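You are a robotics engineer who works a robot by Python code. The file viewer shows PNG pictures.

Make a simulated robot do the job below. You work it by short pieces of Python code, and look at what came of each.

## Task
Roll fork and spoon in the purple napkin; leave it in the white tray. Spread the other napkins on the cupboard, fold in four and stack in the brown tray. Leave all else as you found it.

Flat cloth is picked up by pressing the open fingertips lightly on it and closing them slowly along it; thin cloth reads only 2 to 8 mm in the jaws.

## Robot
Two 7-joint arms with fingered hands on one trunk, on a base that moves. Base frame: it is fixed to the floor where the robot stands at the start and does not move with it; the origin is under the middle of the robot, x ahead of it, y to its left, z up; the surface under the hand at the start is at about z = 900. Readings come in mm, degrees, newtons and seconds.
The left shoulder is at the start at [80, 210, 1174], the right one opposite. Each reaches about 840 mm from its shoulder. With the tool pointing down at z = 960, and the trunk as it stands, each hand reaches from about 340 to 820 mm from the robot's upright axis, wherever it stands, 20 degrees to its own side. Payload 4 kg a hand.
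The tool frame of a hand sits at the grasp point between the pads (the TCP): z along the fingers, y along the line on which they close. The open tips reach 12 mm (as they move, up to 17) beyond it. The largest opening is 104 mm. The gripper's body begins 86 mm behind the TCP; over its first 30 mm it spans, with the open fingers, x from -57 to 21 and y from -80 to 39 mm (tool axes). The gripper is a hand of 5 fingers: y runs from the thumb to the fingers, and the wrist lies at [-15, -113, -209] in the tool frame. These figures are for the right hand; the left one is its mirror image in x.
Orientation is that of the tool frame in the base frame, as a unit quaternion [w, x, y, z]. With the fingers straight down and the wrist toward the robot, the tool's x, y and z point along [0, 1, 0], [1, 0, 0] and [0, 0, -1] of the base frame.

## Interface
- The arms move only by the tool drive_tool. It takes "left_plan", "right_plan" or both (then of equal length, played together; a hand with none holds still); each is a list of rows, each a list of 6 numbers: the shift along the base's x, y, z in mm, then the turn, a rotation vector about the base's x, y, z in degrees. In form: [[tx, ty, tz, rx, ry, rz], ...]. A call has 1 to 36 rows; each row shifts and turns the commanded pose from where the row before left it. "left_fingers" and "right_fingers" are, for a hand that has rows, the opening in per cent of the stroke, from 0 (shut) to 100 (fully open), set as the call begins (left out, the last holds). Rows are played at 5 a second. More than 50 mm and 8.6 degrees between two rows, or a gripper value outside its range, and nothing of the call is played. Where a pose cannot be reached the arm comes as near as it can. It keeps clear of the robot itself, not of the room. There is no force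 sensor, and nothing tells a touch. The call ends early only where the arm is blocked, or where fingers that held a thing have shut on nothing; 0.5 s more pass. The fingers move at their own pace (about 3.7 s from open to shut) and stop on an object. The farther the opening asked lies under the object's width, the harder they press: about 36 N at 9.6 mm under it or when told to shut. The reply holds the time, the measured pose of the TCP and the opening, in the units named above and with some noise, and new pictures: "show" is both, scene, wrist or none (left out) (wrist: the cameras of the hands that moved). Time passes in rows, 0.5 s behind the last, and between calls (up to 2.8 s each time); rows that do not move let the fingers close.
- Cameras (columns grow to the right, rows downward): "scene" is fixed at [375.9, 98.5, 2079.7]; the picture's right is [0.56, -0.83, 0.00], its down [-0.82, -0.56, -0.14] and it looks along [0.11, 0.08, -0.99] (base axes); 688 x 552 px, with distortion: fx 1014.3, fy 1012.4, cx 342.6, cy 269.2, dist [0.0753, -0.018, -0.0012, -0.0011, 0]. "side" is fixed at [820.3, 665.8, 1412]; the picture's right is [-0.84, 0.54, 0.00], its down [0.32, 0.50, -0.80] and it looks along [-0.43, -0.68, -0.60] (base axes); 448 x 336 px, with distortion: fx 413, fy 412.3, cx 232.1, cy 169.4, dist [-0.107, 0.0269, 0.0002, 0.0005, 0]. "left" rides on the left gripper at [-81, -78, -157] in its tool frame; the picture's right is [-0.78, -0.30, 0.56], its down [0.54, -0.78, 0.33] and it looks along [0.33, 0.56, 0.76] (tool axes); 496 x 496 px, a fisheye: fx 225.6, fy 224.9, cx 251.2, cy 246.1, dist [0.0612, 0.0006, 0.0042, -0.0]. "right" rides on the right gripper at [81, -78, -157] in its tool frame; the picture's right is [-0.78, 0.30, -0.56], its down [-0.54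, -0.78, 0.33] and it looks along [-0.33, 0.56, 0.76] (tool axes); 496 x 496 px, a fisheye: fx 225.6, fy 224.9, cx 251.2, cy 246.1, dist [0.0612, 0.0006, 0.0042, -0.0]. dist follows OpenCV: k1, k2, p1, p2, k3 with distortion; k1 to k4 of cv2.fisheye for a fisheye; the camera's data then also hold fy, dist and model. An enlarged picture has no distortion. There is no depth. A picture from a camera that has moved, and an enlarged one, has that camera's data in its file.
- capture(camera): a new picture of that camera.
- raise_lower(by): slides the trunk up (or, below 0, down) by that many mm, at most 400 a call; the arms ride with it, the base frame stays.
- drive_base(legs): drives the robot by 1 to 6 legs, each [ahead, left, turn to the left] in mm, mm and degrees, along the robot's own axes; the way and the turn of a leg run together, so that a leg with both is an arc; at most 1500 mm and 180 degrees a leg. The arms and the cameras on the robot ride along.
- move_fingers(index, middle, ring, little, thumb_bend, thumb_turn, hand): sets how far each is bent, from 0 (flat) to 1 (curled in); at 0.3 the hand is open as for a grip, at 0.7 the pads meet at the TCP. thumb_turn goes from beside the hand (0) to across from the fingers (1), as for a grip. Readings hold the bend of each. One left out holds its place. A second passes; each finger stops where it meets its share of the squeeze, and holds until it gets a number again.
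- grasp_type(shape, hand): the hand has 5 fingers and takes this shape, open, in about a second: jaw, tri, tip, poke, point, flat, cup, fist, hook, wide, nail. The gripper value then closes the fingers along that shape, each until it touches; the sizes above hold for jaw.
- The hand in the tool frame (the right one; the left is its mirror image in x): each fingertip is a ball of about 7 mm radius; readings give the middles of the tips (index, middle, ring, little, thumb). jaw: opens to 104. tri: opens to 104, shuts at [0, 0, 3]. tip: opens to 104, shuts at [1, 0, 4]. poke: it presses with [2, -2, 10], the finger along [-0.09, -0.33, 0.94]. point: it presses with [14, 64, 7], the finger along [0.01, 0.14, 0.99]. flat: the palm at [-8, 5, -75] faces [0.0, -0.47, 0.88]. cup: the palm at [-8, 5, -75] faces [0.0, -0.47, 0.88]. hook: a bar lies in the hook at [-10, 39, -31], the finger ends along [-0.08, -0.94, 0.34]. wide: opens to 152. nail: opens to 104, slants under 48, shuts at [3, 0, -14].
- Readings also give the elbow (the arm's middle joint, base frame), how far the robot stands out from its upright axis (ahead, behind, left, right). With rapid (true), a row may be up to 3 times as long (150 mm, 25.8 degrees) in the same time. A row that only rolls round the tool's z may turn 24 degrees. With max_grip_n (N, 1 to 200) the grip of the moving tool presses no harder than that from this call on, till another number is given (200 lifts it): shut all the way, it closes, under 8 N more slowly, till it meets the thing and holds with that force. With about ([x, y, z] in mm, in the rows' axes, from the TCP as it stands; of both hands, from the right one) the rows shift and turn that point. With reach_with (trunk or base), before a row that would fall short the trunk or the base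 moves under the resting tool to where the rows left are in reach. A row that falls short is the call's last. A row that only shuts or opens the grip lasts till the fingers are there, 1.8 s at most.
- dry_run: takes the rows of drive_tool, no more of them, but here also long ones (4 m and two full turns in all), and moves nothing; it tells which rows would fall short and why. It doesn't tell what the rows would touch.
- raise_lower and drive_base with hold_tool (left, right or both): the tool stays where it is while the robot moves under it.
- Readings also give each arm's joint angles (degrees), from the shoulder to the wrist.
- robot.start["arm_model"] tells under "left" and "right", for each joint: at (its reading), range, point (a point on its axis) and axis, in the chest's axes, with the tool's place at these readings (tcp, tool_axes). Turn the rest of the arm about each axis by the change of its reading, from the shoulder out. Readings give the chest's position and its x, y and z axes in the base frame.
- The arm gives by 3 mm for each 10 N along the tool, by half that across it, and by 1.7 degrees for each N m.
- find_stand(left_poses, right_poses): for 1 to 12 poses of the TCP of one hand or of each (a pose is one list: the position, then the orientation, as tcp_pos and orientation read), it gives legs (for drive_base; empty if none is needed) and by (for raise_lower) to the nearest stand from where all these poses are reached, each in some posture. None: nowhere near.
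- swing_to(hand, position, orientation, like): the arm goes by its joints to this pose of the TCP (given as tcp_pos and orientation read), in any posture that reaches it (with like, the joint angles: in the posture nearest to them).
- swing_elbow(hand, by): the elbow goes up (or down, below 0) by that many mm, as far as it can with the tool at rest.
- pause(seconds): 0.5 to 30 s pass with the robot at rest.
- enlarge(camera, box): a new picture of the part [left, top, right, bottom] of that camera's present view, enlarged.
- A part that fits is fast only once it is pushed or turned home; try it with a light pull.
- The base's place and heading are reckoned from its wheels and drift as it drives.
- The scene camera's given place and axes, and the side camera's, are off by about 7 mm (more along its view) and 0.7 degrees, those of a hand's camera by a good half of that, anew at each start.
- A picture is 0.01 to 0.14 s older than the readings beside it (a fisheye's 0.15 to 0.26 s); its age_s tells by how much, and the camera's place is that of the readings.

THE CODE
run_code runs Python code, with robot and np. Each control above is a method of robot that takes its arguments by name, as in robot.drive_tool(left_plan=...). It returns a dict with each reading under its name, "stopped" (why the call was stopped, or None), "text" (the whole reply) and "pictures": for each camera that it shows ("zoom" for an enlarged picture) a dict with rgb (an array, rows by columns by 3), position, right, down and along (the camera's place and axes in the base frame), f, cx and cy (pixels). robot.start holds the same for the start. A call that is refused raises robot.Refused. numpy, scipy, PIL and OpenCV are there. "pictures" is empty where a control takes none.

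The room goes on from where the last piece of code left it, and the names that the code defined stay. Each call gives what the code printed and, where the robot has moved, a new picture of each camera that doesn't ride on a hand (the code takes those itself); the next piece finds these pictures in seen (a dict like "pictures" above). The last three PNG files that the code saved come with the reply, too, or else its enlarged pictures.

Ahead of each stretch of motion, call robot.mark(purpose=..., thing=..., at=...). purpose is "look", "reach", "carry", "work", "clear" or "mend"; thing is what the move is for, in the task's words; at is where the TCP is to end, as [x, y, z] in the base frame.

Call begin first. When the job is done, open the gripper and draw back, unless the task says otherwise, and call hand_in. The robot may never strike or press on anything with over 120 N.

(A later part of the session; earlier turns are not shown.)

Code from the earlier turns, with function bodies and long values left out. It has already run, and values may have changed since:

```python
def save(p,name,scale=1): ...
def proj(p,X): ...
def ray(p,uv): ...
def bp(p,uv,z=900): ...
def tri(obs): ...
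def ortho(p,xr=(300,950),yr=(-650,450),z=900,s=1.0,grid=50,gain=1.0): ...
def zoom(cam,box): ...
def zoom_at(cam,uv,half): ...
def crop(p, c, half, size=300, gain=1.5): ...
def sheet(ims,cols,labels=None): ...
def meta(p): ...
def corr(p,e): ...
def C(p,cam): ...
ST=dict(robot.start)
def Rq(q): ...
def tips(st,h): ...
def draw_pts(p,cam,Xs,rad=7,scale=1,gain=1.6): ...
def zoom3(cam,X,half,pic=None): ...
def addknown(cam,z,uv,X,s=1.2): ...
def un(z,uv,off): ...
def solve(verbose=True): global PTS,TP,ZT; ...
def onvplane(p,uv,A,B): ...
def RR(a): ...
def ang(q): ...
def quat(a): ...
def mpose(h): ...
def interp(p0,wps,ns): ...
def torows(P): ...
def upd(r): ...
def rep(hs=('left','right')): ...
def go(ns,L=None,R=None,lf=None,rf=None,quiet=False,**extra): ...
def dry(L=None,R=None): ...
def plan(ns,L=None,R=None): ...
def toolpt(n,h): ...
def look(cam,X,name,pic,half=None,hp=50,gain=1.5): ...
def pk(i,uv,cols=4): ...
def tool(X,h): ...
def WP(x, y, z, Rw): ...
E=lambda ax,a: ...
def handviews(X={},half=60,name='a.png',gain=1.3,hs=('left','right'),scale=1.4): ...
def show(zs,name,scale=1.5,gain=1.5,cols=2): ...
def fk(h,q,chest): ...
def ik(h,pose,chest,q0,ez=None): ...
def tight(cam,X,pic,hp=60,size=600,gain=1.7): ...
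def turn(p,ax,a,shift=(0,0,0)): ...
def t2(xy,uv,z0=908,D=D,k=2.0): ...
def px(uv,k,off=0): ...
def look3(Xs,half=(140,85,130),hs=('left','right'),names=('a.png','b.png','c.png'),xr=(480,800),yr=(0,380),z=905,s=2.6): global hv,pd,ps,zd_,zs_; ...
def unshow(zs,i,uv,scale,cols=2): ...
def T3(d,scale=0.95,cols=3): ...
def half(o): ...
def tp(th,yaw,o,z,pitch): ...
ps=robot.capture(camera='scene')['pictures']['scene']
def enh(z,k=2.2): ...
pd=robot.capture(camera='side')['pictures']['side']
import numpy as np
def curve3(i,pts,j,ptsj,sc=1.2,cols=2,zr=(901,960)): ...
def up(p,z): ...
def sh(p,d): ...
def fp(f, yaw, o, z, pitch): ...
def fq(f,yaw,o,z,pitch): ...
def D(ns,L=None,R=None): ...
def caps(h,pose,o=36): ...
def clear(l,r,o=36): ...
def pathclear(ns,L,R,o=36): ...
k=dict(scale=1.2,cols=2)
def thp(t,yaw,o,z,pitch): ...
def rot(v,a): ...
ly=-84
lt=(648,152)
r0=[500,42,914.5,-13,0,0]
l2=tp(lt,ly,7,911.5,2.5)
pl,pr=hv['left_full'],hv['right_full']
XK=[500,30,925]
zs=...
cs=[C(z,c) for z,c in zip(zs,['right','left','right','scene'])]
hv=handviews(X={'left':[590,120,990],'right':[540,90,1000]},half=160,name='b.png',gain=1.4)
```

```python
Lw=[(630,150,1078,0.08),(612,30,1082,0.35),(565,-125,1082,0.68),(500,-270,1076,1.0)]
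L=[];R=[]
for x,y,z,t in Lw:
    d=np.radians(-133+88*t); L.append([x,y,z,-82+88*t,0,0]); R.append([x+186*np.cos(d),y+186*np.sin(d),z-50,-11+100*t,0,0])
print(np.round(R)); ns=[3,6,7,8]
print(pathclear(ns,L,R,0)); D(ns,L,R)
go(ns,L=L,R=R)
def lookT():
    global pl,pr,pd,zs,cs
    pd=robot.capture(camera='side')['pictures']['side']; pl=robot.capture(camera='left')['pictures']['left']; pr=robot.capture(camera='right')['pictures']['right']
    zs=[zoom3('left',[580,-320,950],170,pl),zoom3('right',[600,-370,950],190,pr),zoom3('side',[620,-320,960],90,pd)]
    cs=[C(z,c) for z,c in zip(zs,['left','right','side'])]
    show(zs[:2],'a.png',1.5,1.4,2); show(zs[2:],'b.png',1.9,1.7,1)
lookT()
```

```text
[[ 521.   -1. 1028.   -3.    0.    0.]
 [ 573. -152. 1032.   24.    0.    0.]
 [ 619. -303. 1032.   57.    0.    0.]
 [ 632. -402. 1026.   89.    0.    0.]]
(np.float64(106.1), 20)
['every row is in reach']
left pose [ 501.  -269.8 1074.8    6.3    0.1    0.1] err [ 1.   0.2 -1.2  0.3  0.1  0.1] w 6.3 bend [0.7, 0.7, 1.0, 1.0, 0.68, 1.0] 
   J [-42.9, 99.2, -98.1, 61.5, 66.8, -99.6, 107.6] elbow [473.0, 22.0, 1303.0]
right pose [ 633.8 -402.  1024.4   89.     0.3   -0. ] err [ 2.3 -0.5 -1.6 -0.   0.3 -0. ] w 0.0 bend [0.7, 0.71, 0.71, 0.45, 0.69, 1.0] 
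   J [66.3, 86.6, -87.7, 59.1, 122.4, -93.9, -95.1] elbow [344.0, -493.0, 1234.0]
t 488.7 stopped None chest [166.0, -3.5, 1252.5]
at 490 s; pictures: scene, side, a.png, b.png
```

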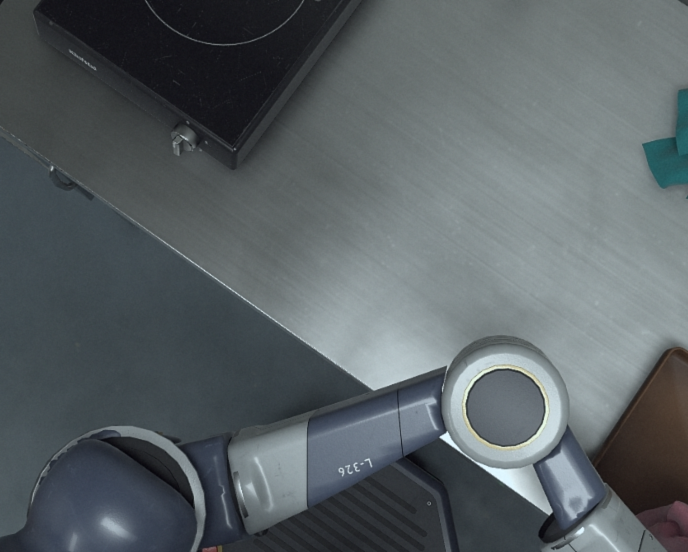

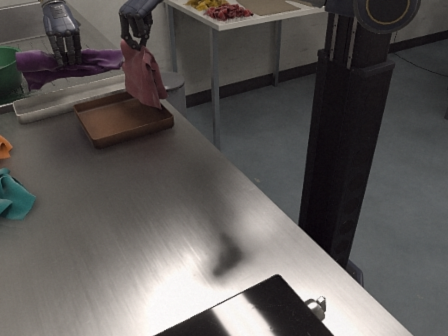

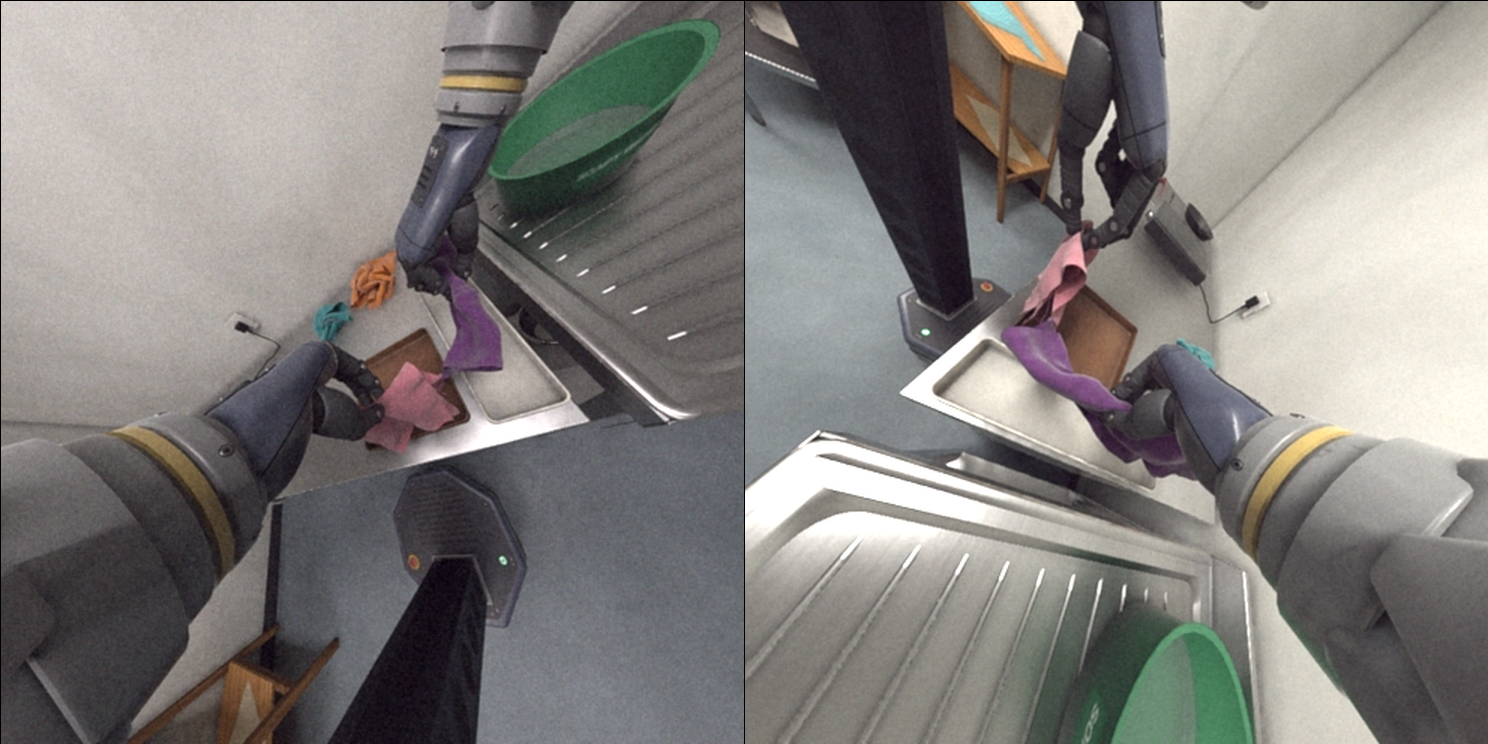

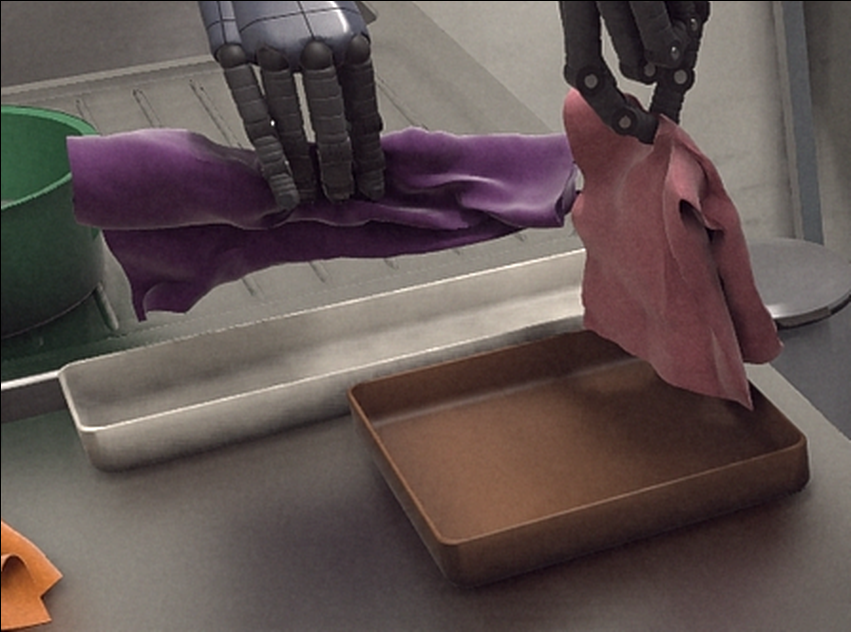

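```python
L=[[510,-258,1040,6,0,0],[532,-256,1008,6,0,0],[572,-265,972,4,0,0],[610,-271,938,2,0,0]]
R=[[640,-378,992,89,0,0],[650,-372,968,89,0,0],[661,-394,948,89,0,0],[669,-401,928,89,0,0]]
ns=[4,3,4,4]
print(pathclear(ns,L,R,0)); D(ns,L,R)
go(ns,L=L,R=R)
def lookT(X=(580,-320,920)):
    global pl,pr,pd,zs,cs
    pd=robot.capture(camera='side')['pictures']['side']; pl=robot.capture(camera='left')['pictures']['left']; pr=robot.capture(camera='right')['pictures']['right']
    zs=[zoom3('left',X,170,pl),zoom3('right',X,170,pr),zoom3('side',[620,-320,930],80,pd)]
    cs=[C(z,c) for z,c in zip(zs,['left','right','side'])]
    show(zs[:2],'a.png',1.5,1.4,2); show(zs[2:],'b.png',1.9,1.7,1)
lookT()
```

```text
(np.float64(66.5), 15)
['every row is in reach']
left pose [ 610.2 -270.5  936.3    2.1   -0.2    0.1] err [ 0.2  0.5 -1.7  0.1 -0.2  0.1] w 6.3 bend [0.7, 0.7, 1.0, 1.0, 0.68, 1.0] 
   J [-39.8, 84.1, -105.7, 44.9, 58.3, -76.0, 97.0] elbow [485.0, 32.0, 1228.0]
right pose [ 672.  -401.4  926.1   88.9    0.1    0.1] err [ 3.  -0.4 -1.9 -0.1  0.1  0.1] w 0.0 bend [0.69, 0.71, 0.71, 0.45, 0.69, 1.0] 
   J [55.9, 77.4, -91.2, 42.2, 118.2, -88.9, -105.6] elbow [389.0, -465.0, 1188.0]
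t 496.3 stopped None chest [166.3, -3.7, 1253.1]
at 497 s; pictures: scene, side, a.png, b.png
```

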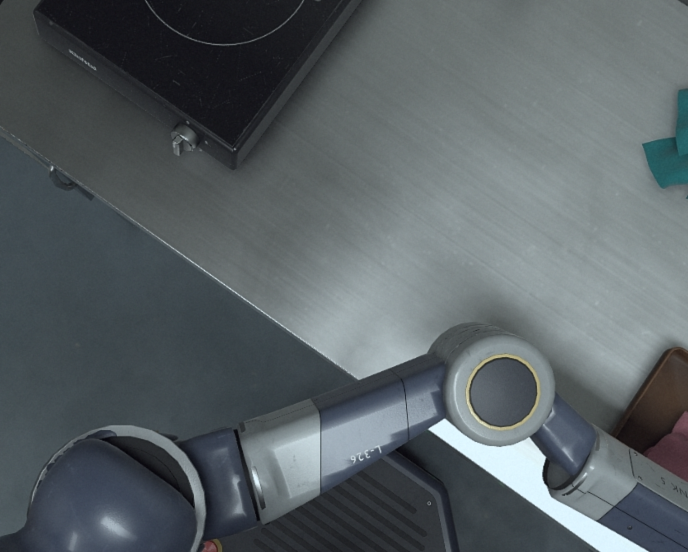

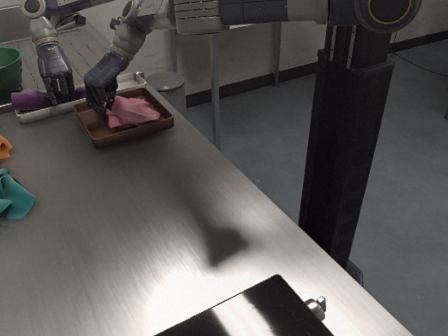

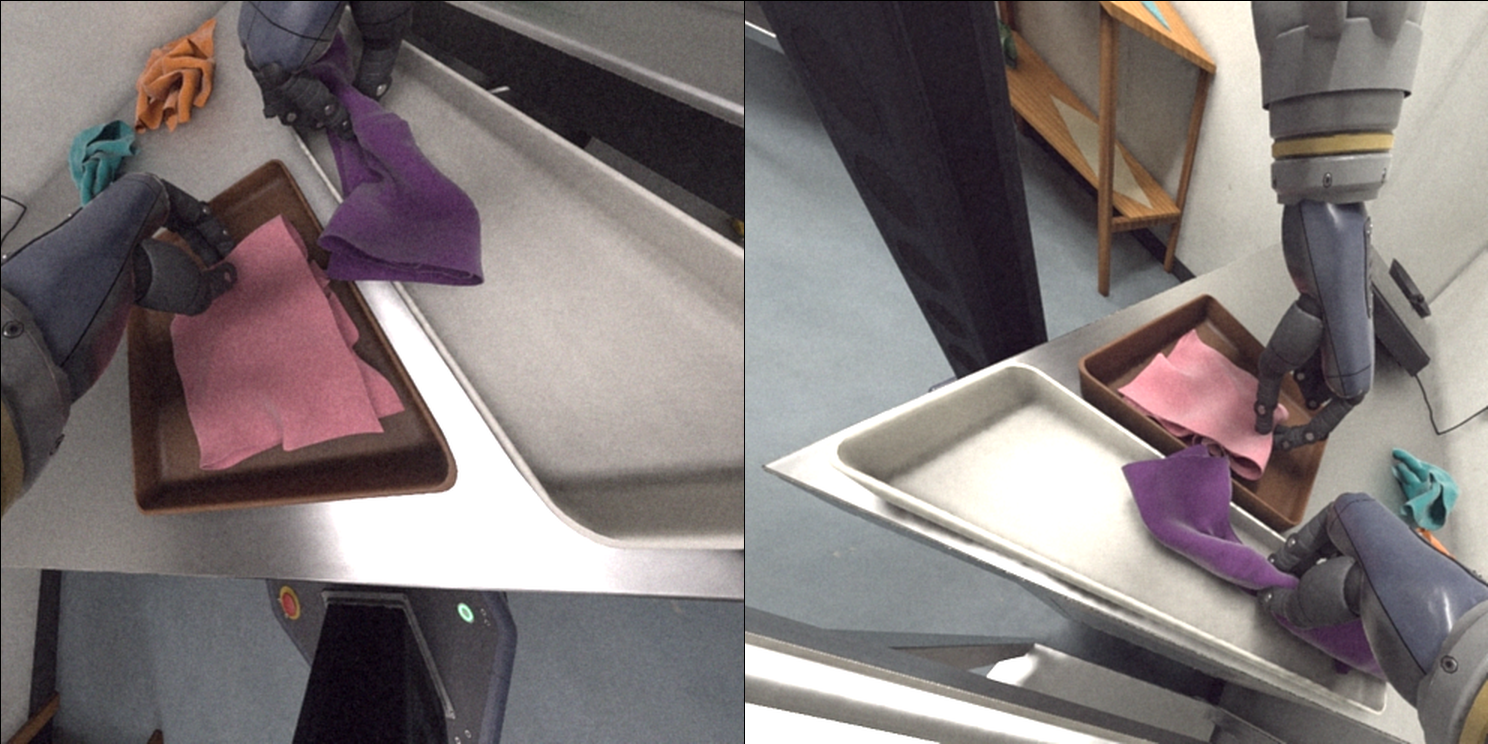

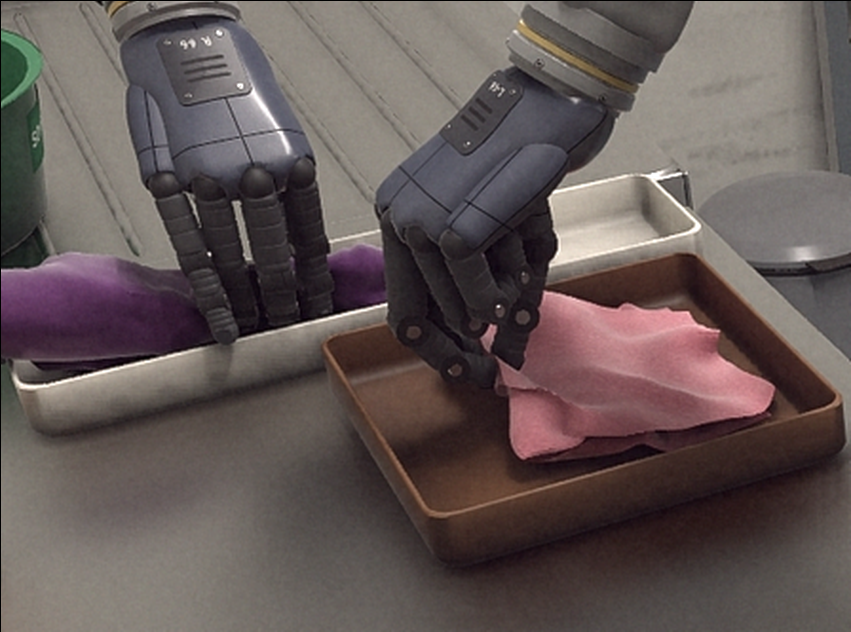

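```python
zs=[zoom3('left',[580,-350,925],70,pl),zoom3('right',[580,-350,925],70,pr),zoom3('side',[770,-400,930],45,pd),zoom3('right',[790,-400,920],50,pr)]
cs=[C(z,c) for z,c in zip(zs,['left','right','side','right'])]
show([enh(z,1.5) for z in zs],'a.png',1.2,1.5,2)
```

```text
at 501 s; pictures: a.png
```

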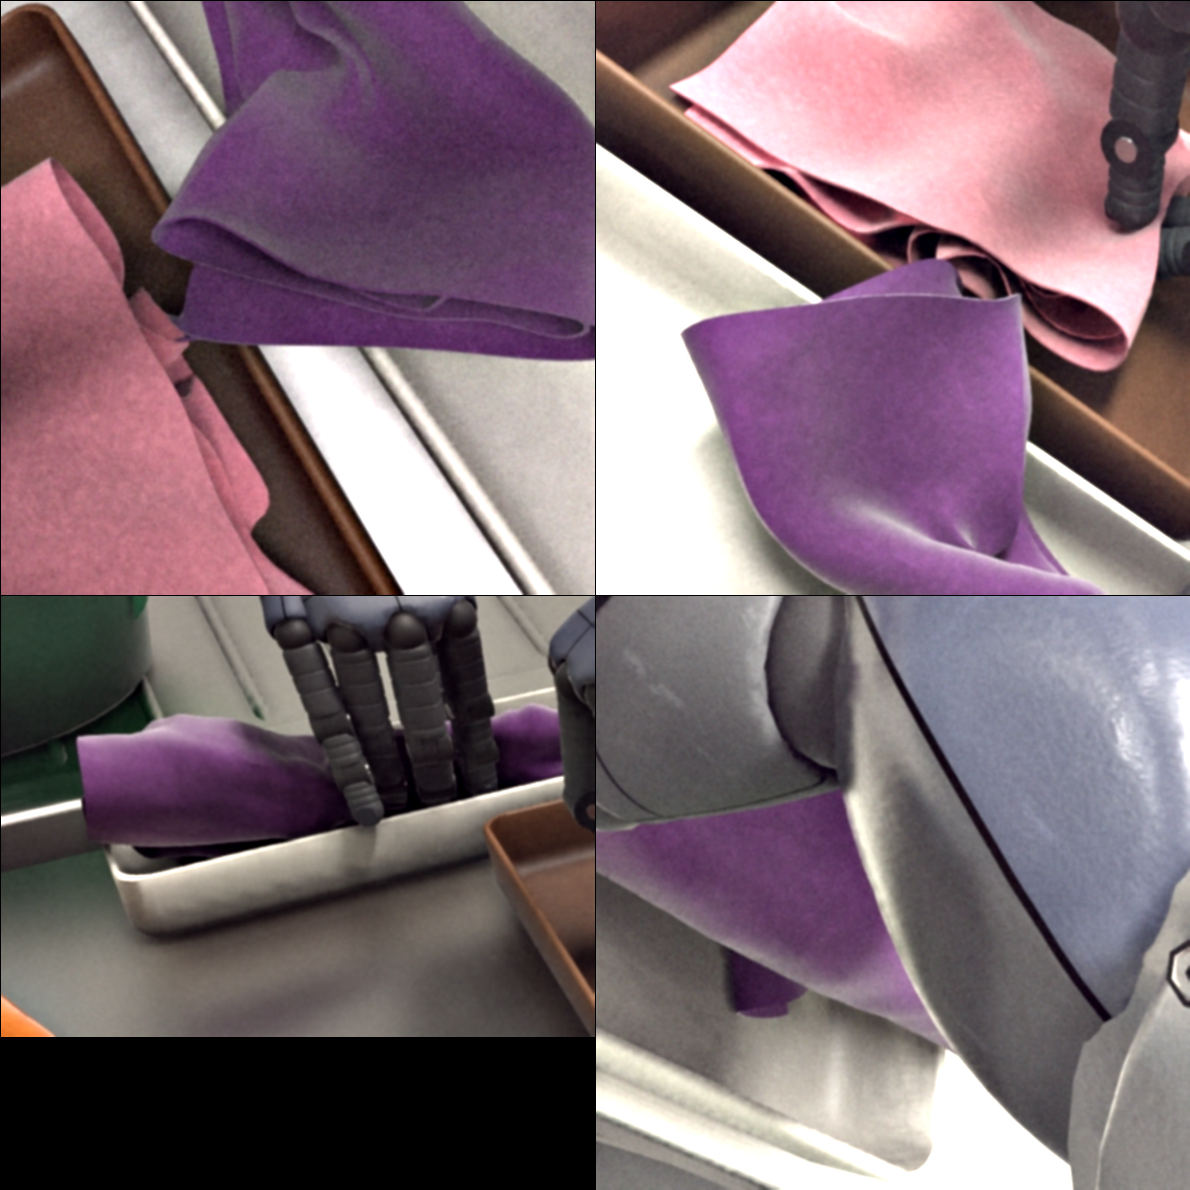

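```python
def on_y(c,uv,y):
    a=np.array(bp(c,uv,900.)).reshape(-1); b=np.array(bp(c,uv,1000.)).reshape(-1); t=(y-a[1])/(b[1]-a[1]); return np.round(a+t*(b-a),0)
for uv in [(79,740),(90,842),(180,715)]: print([on_y(cs[2],unshow(zs,2,uv,1.2,2),y).tolist() for y in (-385,-400,-415)])
print('link',T3({0:(182,335),1:(950,262)},**k),'Bend',T3({0:(153,237),1:(1018,295)},**k),T3({0:(593,327),1:(683,332)},**k))
print('fold corner',T3({0:(52,160),1:(1128,350)},**k))
```

```text
[[806.0, -385.0, 983.0], [806.0, -400.0, 976.0], [805.0, -415.0, 970.0]]
[[815.0, -385.0, 941.0], [815.0, -400.0, 934.0], [815.0, -415.0, 927.0]]
[[769.0, -385.0, 984.0], [768.0, -400.0, 977.0], [767.0, -415.0, 971.0]]
link (array([ 571.8, -333.9,  932.7]), [0.4, 0.4]) Bend (array([ 589.6, -340. ,  944.2]), [0.1, 0.1]) (array([ 543.8, -392.4,  936.5]), [2.3, 2.3])
fold corner (array([ 621.1, -327.6,  939.3]), [0.3, 0.3])
at 501 s; pictures: none, as the robot has not moved
```

```python
go([4],L=[[614,-273,924,2,0,0]],R=[[647,-405,922,89,0,0]])
robot.mark(purpose='clear',thing='roll in the white tray, pink napkin in the brown tray',at=[647,-407,1000])
go([4,2,4],L=[[628,-273,926,2,0,0],[634,-272,940,2,0,0],[640,-255,1000,2,0,0]],R=[[647,-407,924,89,0,0],[647,-407,940,89,0,0],[647,-407,1005,88,0,0]],lf=26,rf=28)
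lookT((620,-340,920))
```

```text
left pose [ 614.4 -272.6  922.2    2.3   -0.3   -0. ] err [ 0.4  0.4 -1.8  0.3 -0.3 -0. ] w 6.3 bend [0.7, 0.7, 1.0, 1.0, 0.68, 1.0] 
   J [-41.0, 82.3, -105.7, 41.7, 57.6, -74.2, 96.3] elbow [481.0, 28.0, 1218.0]
right pose [ 650.  -404.8  921.1   88.9   -0.    -0.1] err [ 3.   0.2 -0.9 -0.1 -0.  -0.1] w 0.0 bend [0.7, 0.71, 0.71, 0.44, 0.69, 1.0] 
   J [60.9, 77.1, -93.1, 48.5, 118.5, -87.3, -105.0] elbow [366.0, -477.0, 1187.0]
t 505.1 stopped None chest [166.3, -3.1, 1252.5]
left pose [ 640.  -254.7  998.7    2.3   -0.2    0.1] err [ 0.   0.3 -1.3  0.3 -0.2  0.1] w 25.9 bend [0.6, 0.59, 0.95, 0.96, 0.6, 1.0] 
   J [-34.7, 90.7, -103.3, 48.0, 61.6, -79.0, 91.1] elbow [501.0, 54.0, 1261.0]
right pose [ 650.1 -407.9 1003.    88.2    0.1    0.1] err [ 3.1 -0.9 -2.   0.2  0.1  0.1] w 30.3 bend [0.58, 0.59, 0.59, 0.59, 0.58, 1.0] 
   J [63.0, 85.0, -89.3, 53.0, 122.0, -92.8, -98.1] elbow [360.0, -486.0, 1226.0]
t 507.7 stopped None chest [166.3, -3.4, 1252.8]
at 508 s; pictures: scene, side, a.png, b.png
```

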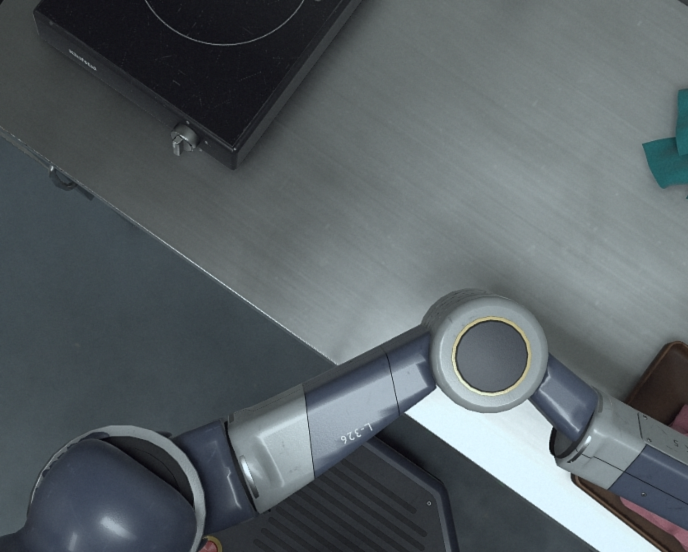

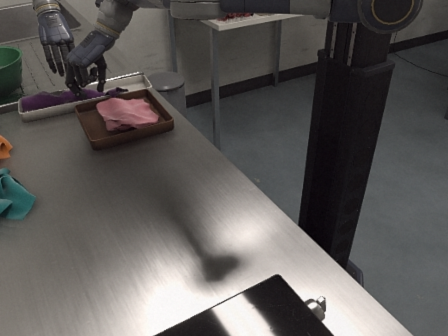

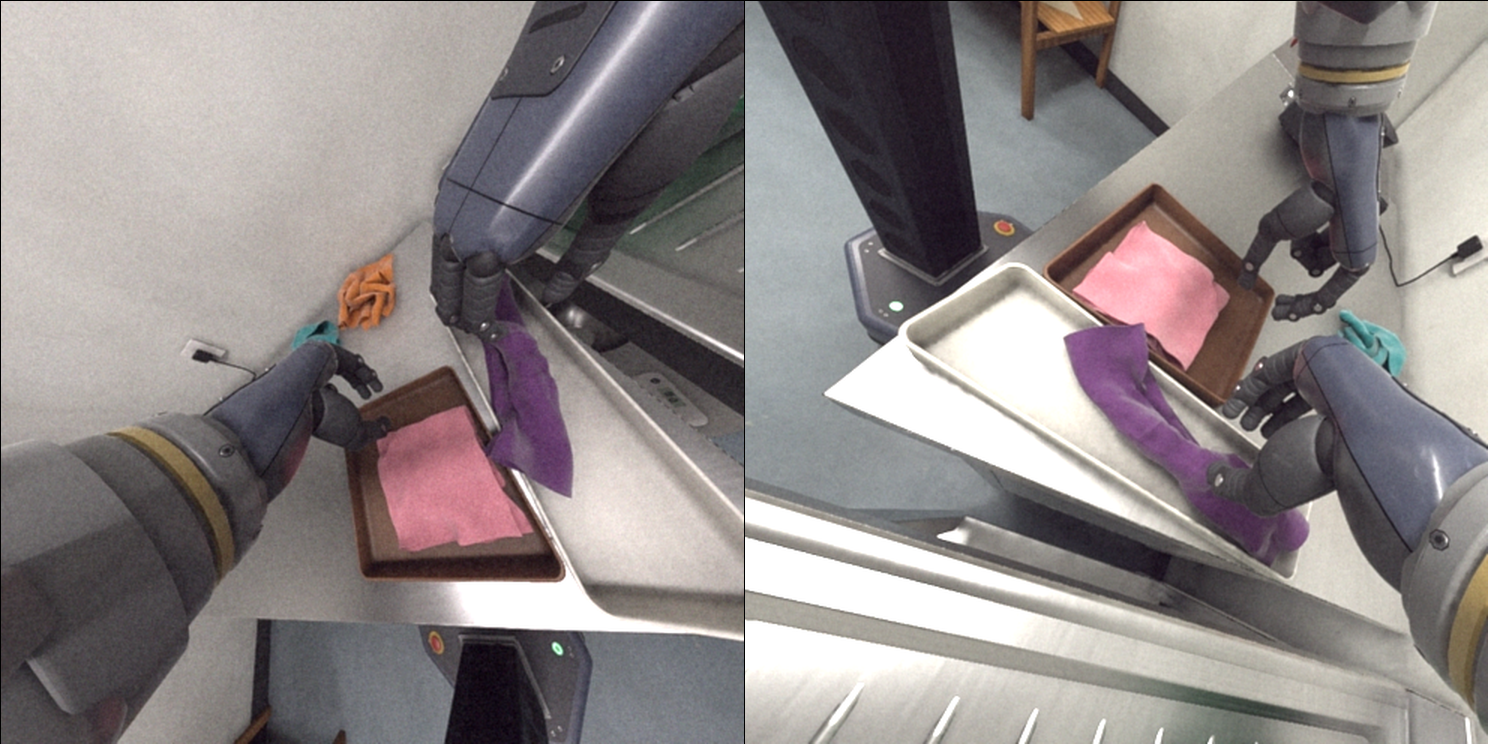

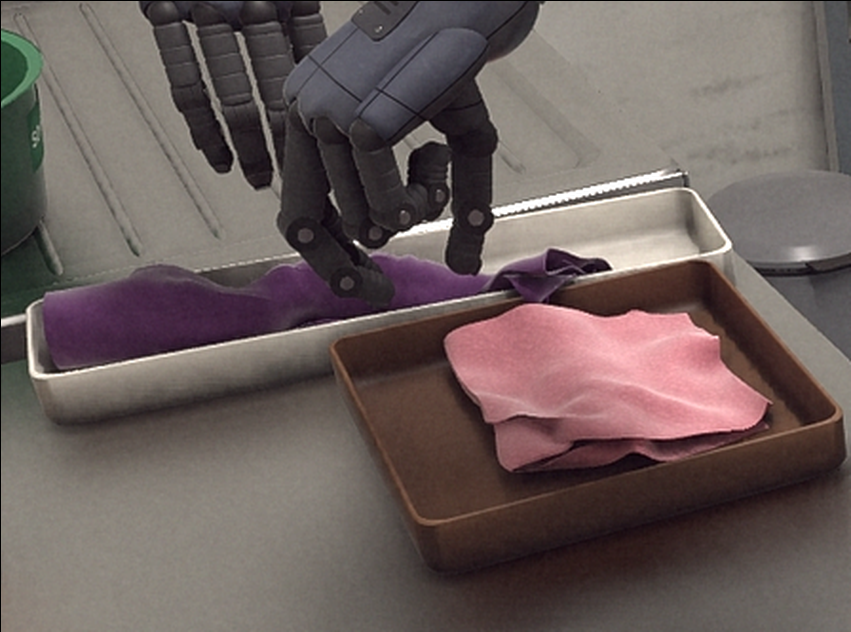

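```python
zs=[zs[2]]; cs=[C(zs[0],'side')]
for uv in [(27,305),(40,378),(733,252),(692,190)]: print('white',np.round(bp(cs[0],unshow(zs,0,uv,1.9,1),934),0))
for uv in [(333,343),(420,523),(842,405),(708,262)]: print('brown',np.round(bp(cs[0],unshow(zs,0,uv,1.9,1),934),0))
zs=[zoom3('left',[570,-345,925],80,pl),zoom3('right',[570,-345,925],70,pr),zoom3('right',[730,-400,915],80,pr),zoom3('left',[720,-400,915],70,pl)]
cs=[C(z,c) for z,c in zip(zs,['left','right','right','left'])]
show([enh(z,1.5) for z in zs],'a.png',1.2,1.4,2)
# teal and orange
zs=[zoom3('left',[920,-80,920],45,pl),zoom3('right',[920,-80,920],45,pr),zoom3('side',[900,-80,920],50,pd),zoom3('left',[920,-260,920],50,pl)]
show([enh(z,1.5) for z in zs],'b.png',1.2,1.4,2)
```

```text
white [ 792. -453.  934.]
white [ 800. -367.  934.]
white [ 465. -315.  934.]
white [ 452. -402.  934.]
brown [ 672. -327.  934.]
brown [ 685. -140.  934.]
brown [ 488. -135.  934.]
brown [ 481. -311.  934.]
at 508 s; pictures: a.png, b.png
```

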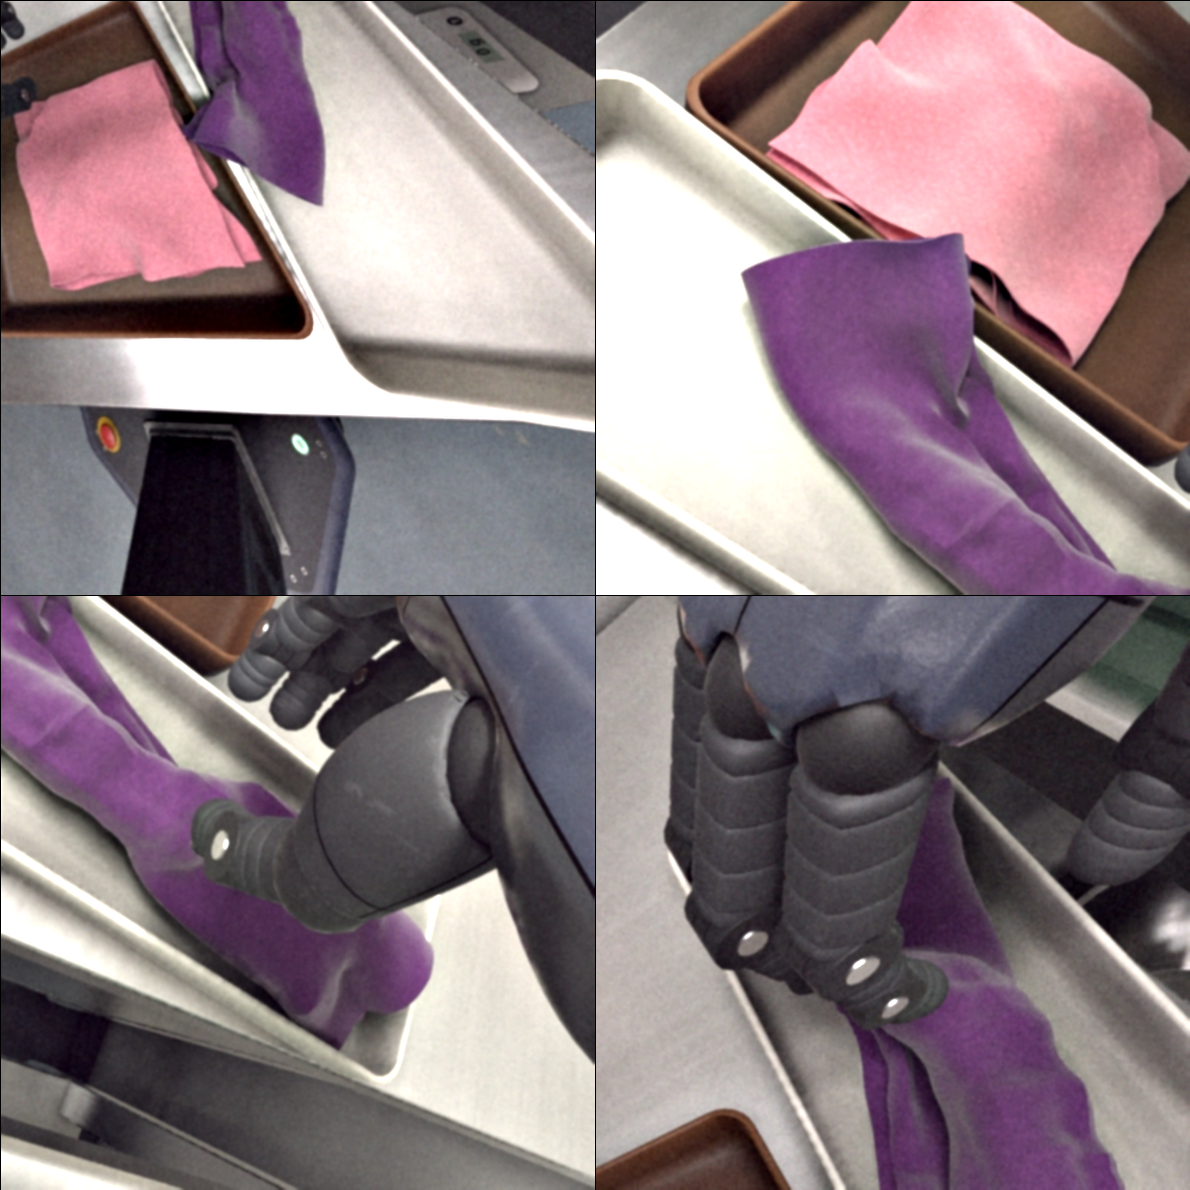

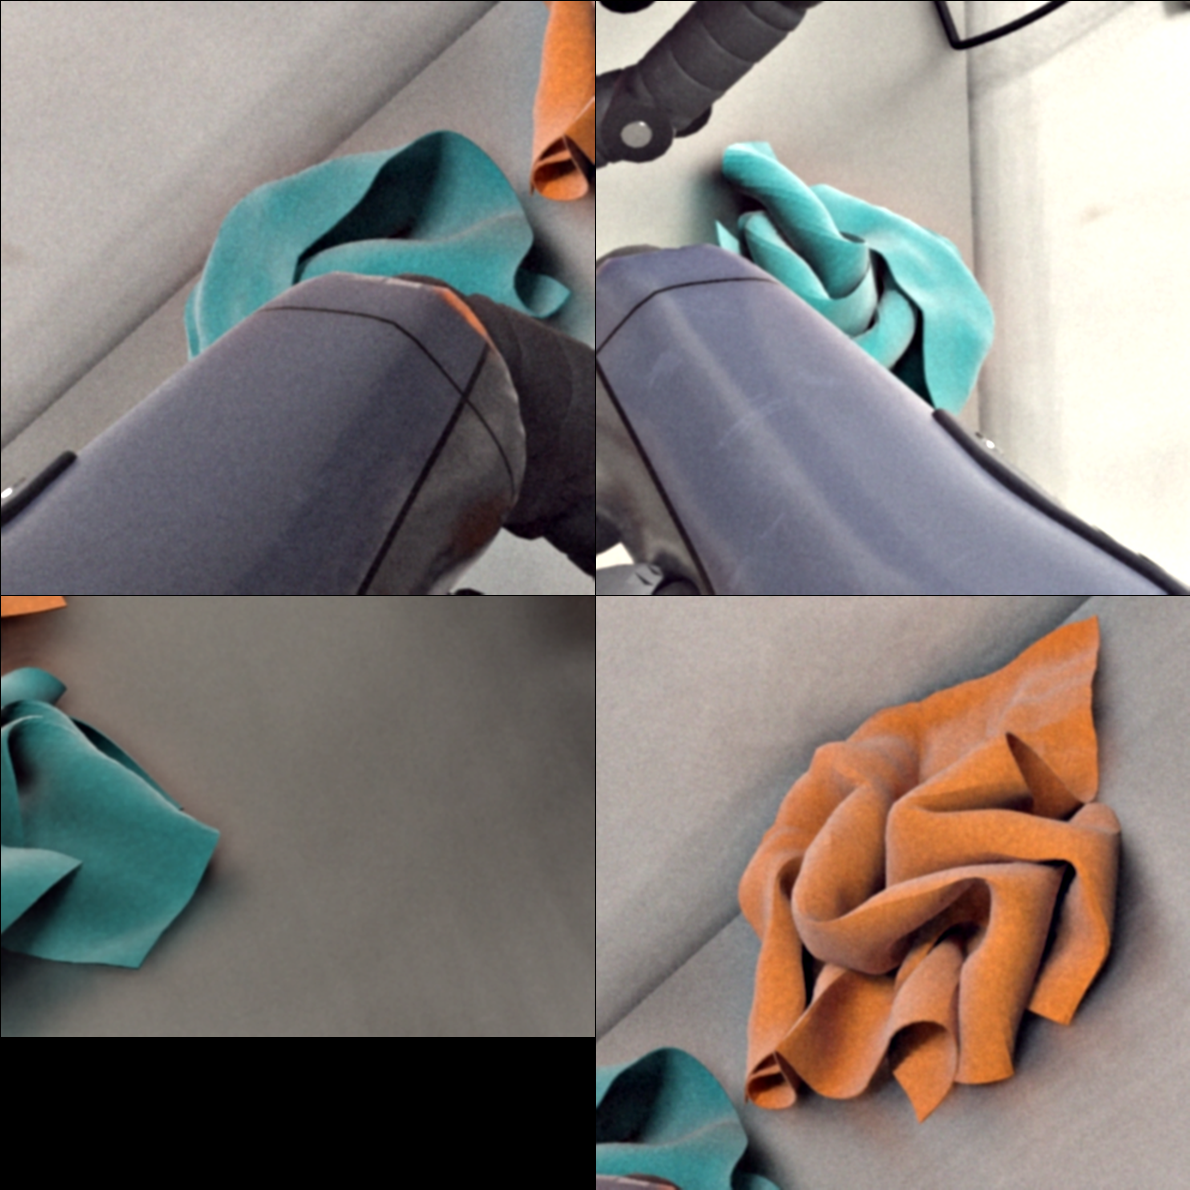

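```python
robot.mark(purpose='reach',thing='teal napkin',at=[810,-170,1020])
L=[[700,-100,1030,-8,0,0],[790,70,1020,-25,0,0]]; R=[[700,-330,1035,55,0,0],[810,-175,1020,15,0,0]]
print(pathclear([6,7],L,R,30)); D([6,7],L,R)
go([6,7],L=L,R=R,lf=36)
r=robot.grasp_type(shape='tri',hand='right'); upd(r)
def look4(X,hf=(70,70,60,110),name='a.png',k=1.6,gain=1.4,sc=1.2):
    global pl,pr,pd,ps,zs,cs
    pd=robot.capture(camera='side')['pictures']['side']; pl=robot.capture(camera='left')['pictures']['left']; pr=robot.capture(camera='right')['pictures']['right']; ps=robot.capture(camera='scene')['pictures']['scene']
    zs=[];cs=[]
    for cam,p,h in zip(('left','right','side','scene'),(pl,pr,pd,ps),hf):
        if not h: continue
        z=zoom3(cam,X,h,p); zs.append(z); cs.append(C(z,cam))
    show([enh(z,k) for z in zs],name,sc,gain,2)
look4([910,-75,915],(85,85,60,110))
```

```text
(np.float64(67.9), 0)
['every row is in reach']
left pose [ 790.5   69.6 1018.3  -25.1   -0.2   -0.1] err [ 0.5 -0.4 -1.7 -0.1 -0.2 -0.1] w 34.8 bend [0.55, 0.56, 0.95, 0.96, 0.57, 1.0] 
   J [27.0, 93.6, -99.7, 74.5, 78.4, -47.7, 29.8] elbow [501.0, 362.0, 1275.0]
right pose [ 812.7 -175.8 1018.4   15.     0.2    0.1] err [ 2.7 -0.8 -1.6 -0.   0.2  0.1] w 30.3 bend [0.58, 0.59, 0.59, 0.59, 0.58, 1.0] 
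   J [34.0, 101.9, -112.1, 72.0, 91.8, -38.9, 27.9] elbow [474.0, -390.0, 1322.0]
t 511.3 stopped None chest [167.1, -0.8, 1252.9]
at 512 s; pictures: scene, side, a.png
```

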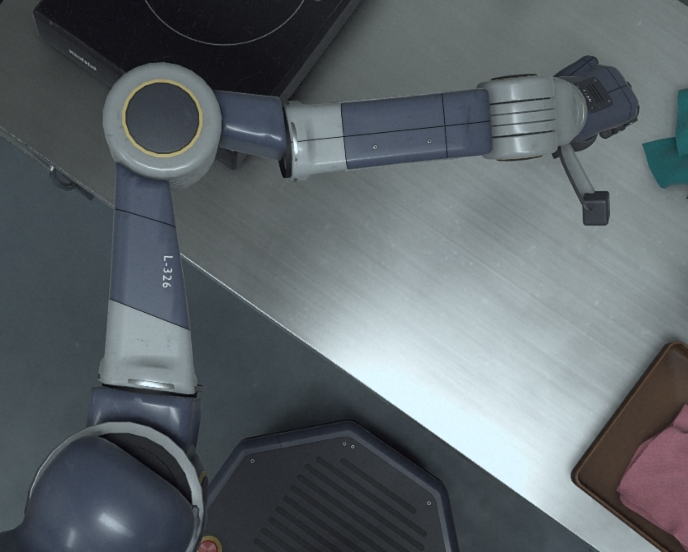

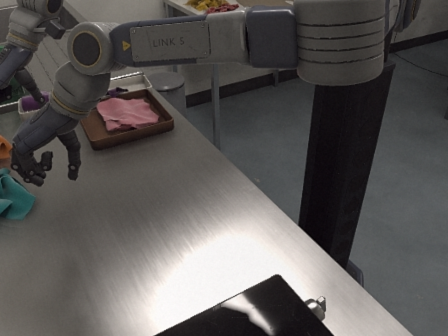

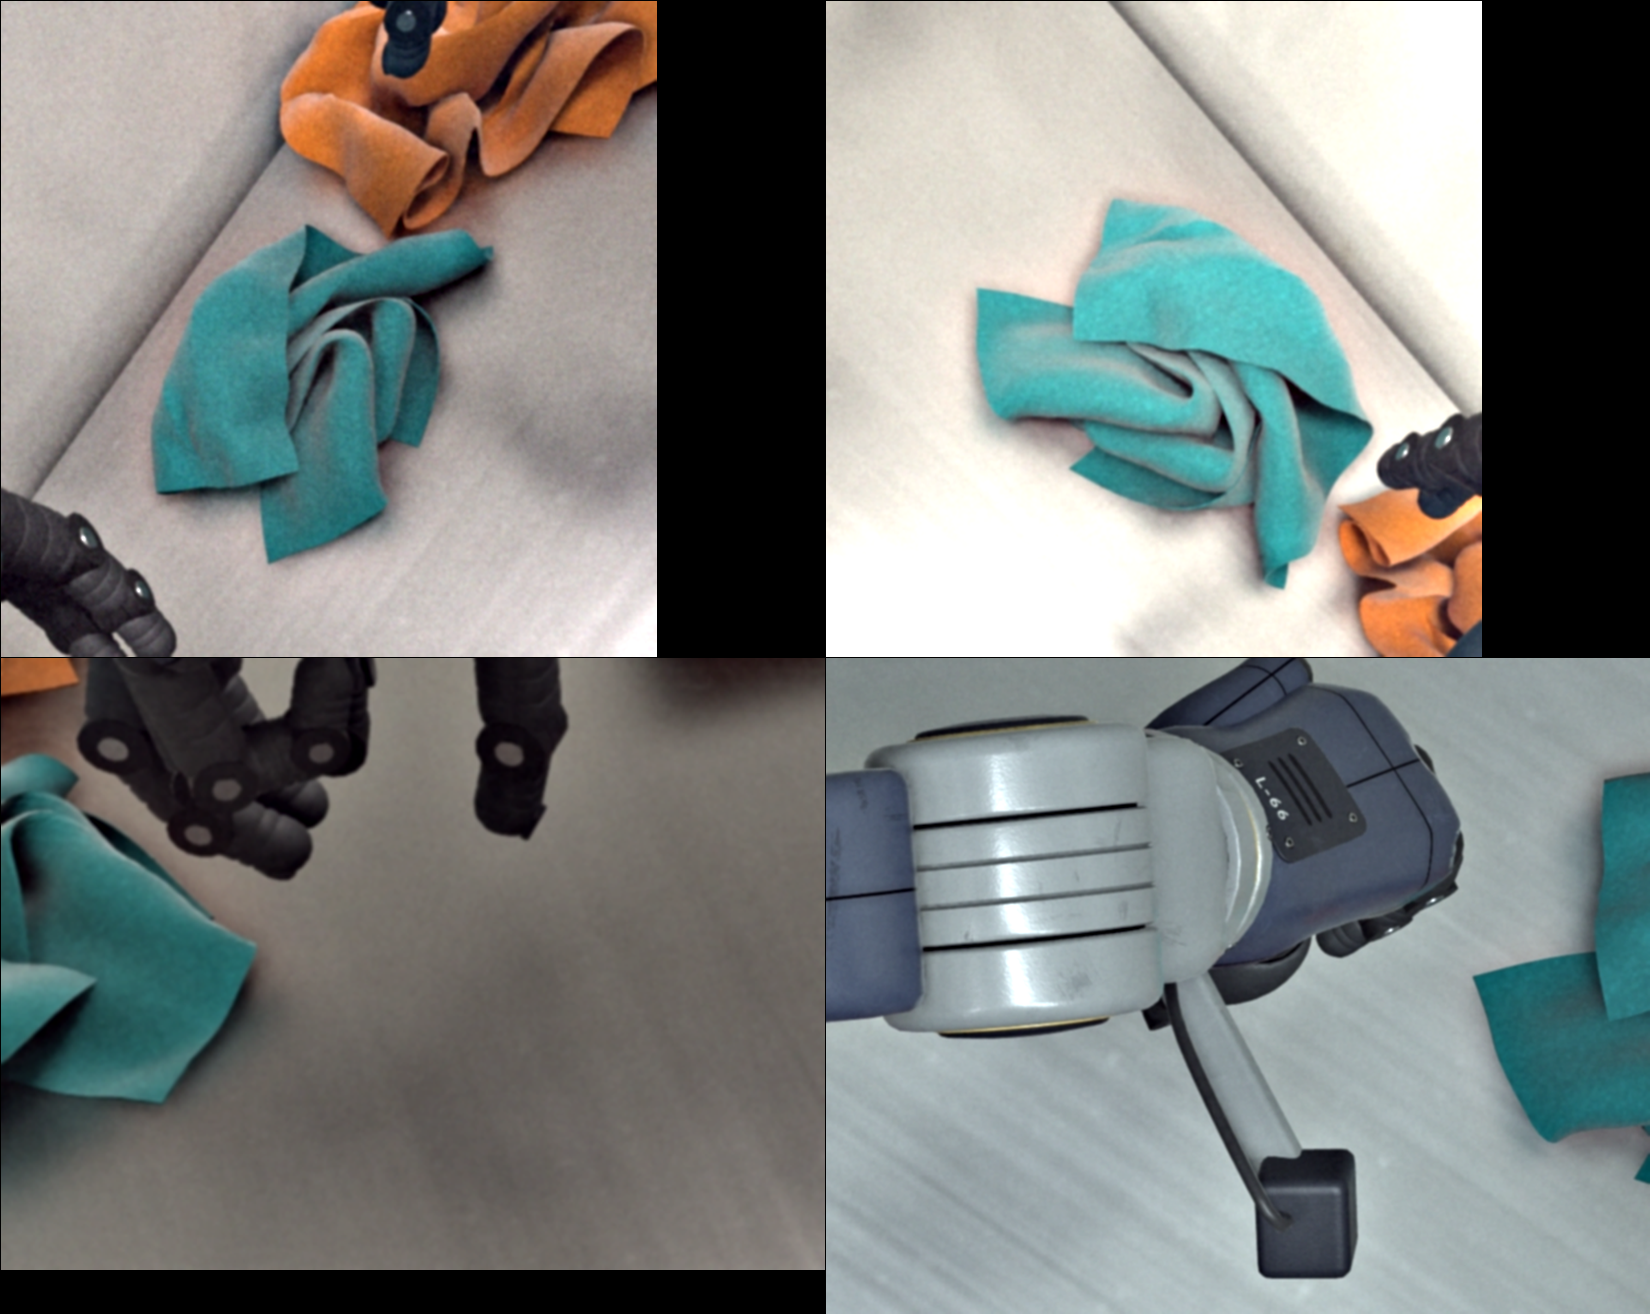

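```python
print('T1',T3({0:(268,563),1:(978,289),2:(163,1102),3:(1474,976)},**k))
print('T2',T3({0:(298,471),1:(1075,340),2:(96,982),3:(1608,1019)},**k))
print('T3',T3({0:(418,446),1:(1070,468)},**k)); print('T4',T3({0:(492,250),1:(1283,588)},**k))
print('fold',T3({0:(158,493),1:(1113,200)},**k),T3({0:(307,226),1:(1372,430)},**k))
curve3(0,[(298,471),(260,483),(210,489)],1,[(1075,340),(1076,305),(1088,272),(1105,240),(1113,200)])
curve3(0,[(291,440),(287,390),(287,340),(290,290)],1,[(1075,340),(1130,343),(1190,350),(1250,362),(1290,382)])
print('T1 edge',T3({0:(386,505),1:(1000,417),2:(256,944),3:(1553,1142)},**k))
look4([880,-35,915],(45,45,0,0),sc=1.5)
```

```text
T1 (array([866.2,   3.7, 902.7]), [1.1, 0.4, 0.7, 0.6])
T2 (array([871.9, -37.5, 918.7]), [0.7, 0.6, 0.2, 0.9])
T3 (array([838.7, -73.9, 903.8]), [0.3, 0.3])
T4 (array([ 869.1, -171.8,  901.1]), [0.1, 0.1])
fold (array([936.6,   3.8, 919.1]), [0.1, 0.1]) (array([ 952. , -150.7,  925.8]), [0.3, 0.3])
(298, 471) [872.5 -37.6 919. ] 0.0
(260, 483) [886.9 -25.  918.2] 0.1
(210, 489) [912.8 -11.7 915. ] 0.1
(291, 440) [884.6 -48.6 921. ] 0.1
(287, 390) [894.5 -65.4 932.2] 0.0
(287, 340) [902.  -82.3 943.5] 0.1
(290, 290) [ 922.3 -107.5  939.8] 0.4
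T1 edge (array([831. , -44. , 909.2]), [1.1, 0.4, 0.8, 0.6])
at 512 s; pictures: a.png
```

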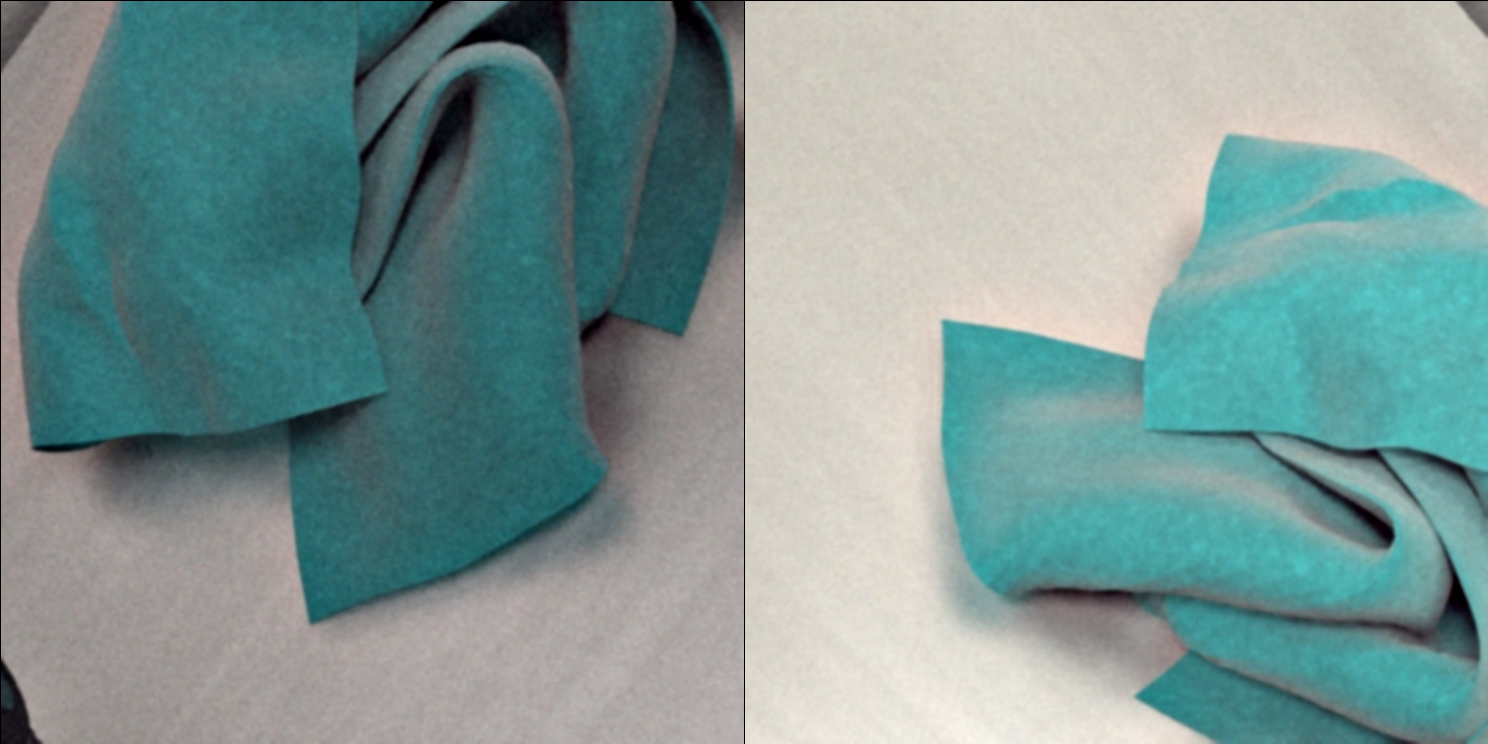

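```python
def fp3(f,yaw,o,z,pitch): return [float(v) for v in fp(f,yaw,o,z,pitch)]
robot.mark(purpose='reach',thing='teal napkin: top corner',at=[882,-40,922])
f=(904,-45); yw=-10
L=[[785,170,1010,0,0,0],[790,215,990,12,0,0],[790,215,990,12,0,0]]
R=[[850,-100,1000,3,-4,0],fp3(f,yw,32,965,-8),fp3(f,yw,32,945,-8)]
ns=[5,6,3]; print(pathclear(ns,L,R,50)); D(ns,L,R)
go(ns,L=L,R=R,rf=32)
look4([880,-35,915],(35,55,30,0),sc=1.2)
print(tips(ST,'right')[[0,1,4]])
```

```text
(np.float64(40.6), 10)
['every row is in reach']
left pose [790.8 214.8 988.7  12.1  -0.3   0.1] err [ 0.8 -0.2 -1.3  0.1 -0.3  0.1] w 34.8 bend [0.55, 0.56, 0.95, 0.96, 0.57, 1.0] 
   J [38.2, 94.5, -106.3, 80.7, 61.2, -55.9, 68.7] elbow [467.1, 408.0, 1281.0]
right pose [882.9 -41.2 944.1 -10.1  -7.8  -0.3] err [ 3.1 -0.5 -2.  -0.1  0.2 -0.3] w 32.2 bend [0.58, 0.57, 0.95, 0.96, 0.58, 1.0] 
   J [-0.6, 89.3, -121.5, 45.0, 64.4, -47.5, 78.7] elbow [543.0, -226.0, 1259.0]
t 516.4 stopped None chest [167.4, 0.3, 1251.9]
[[907.  -36.  943.2]
 [904.  -52.6 943.7]
 [858.5 -36.9 937.7]]
at 516 s; pictures: scene, side, a.png
```

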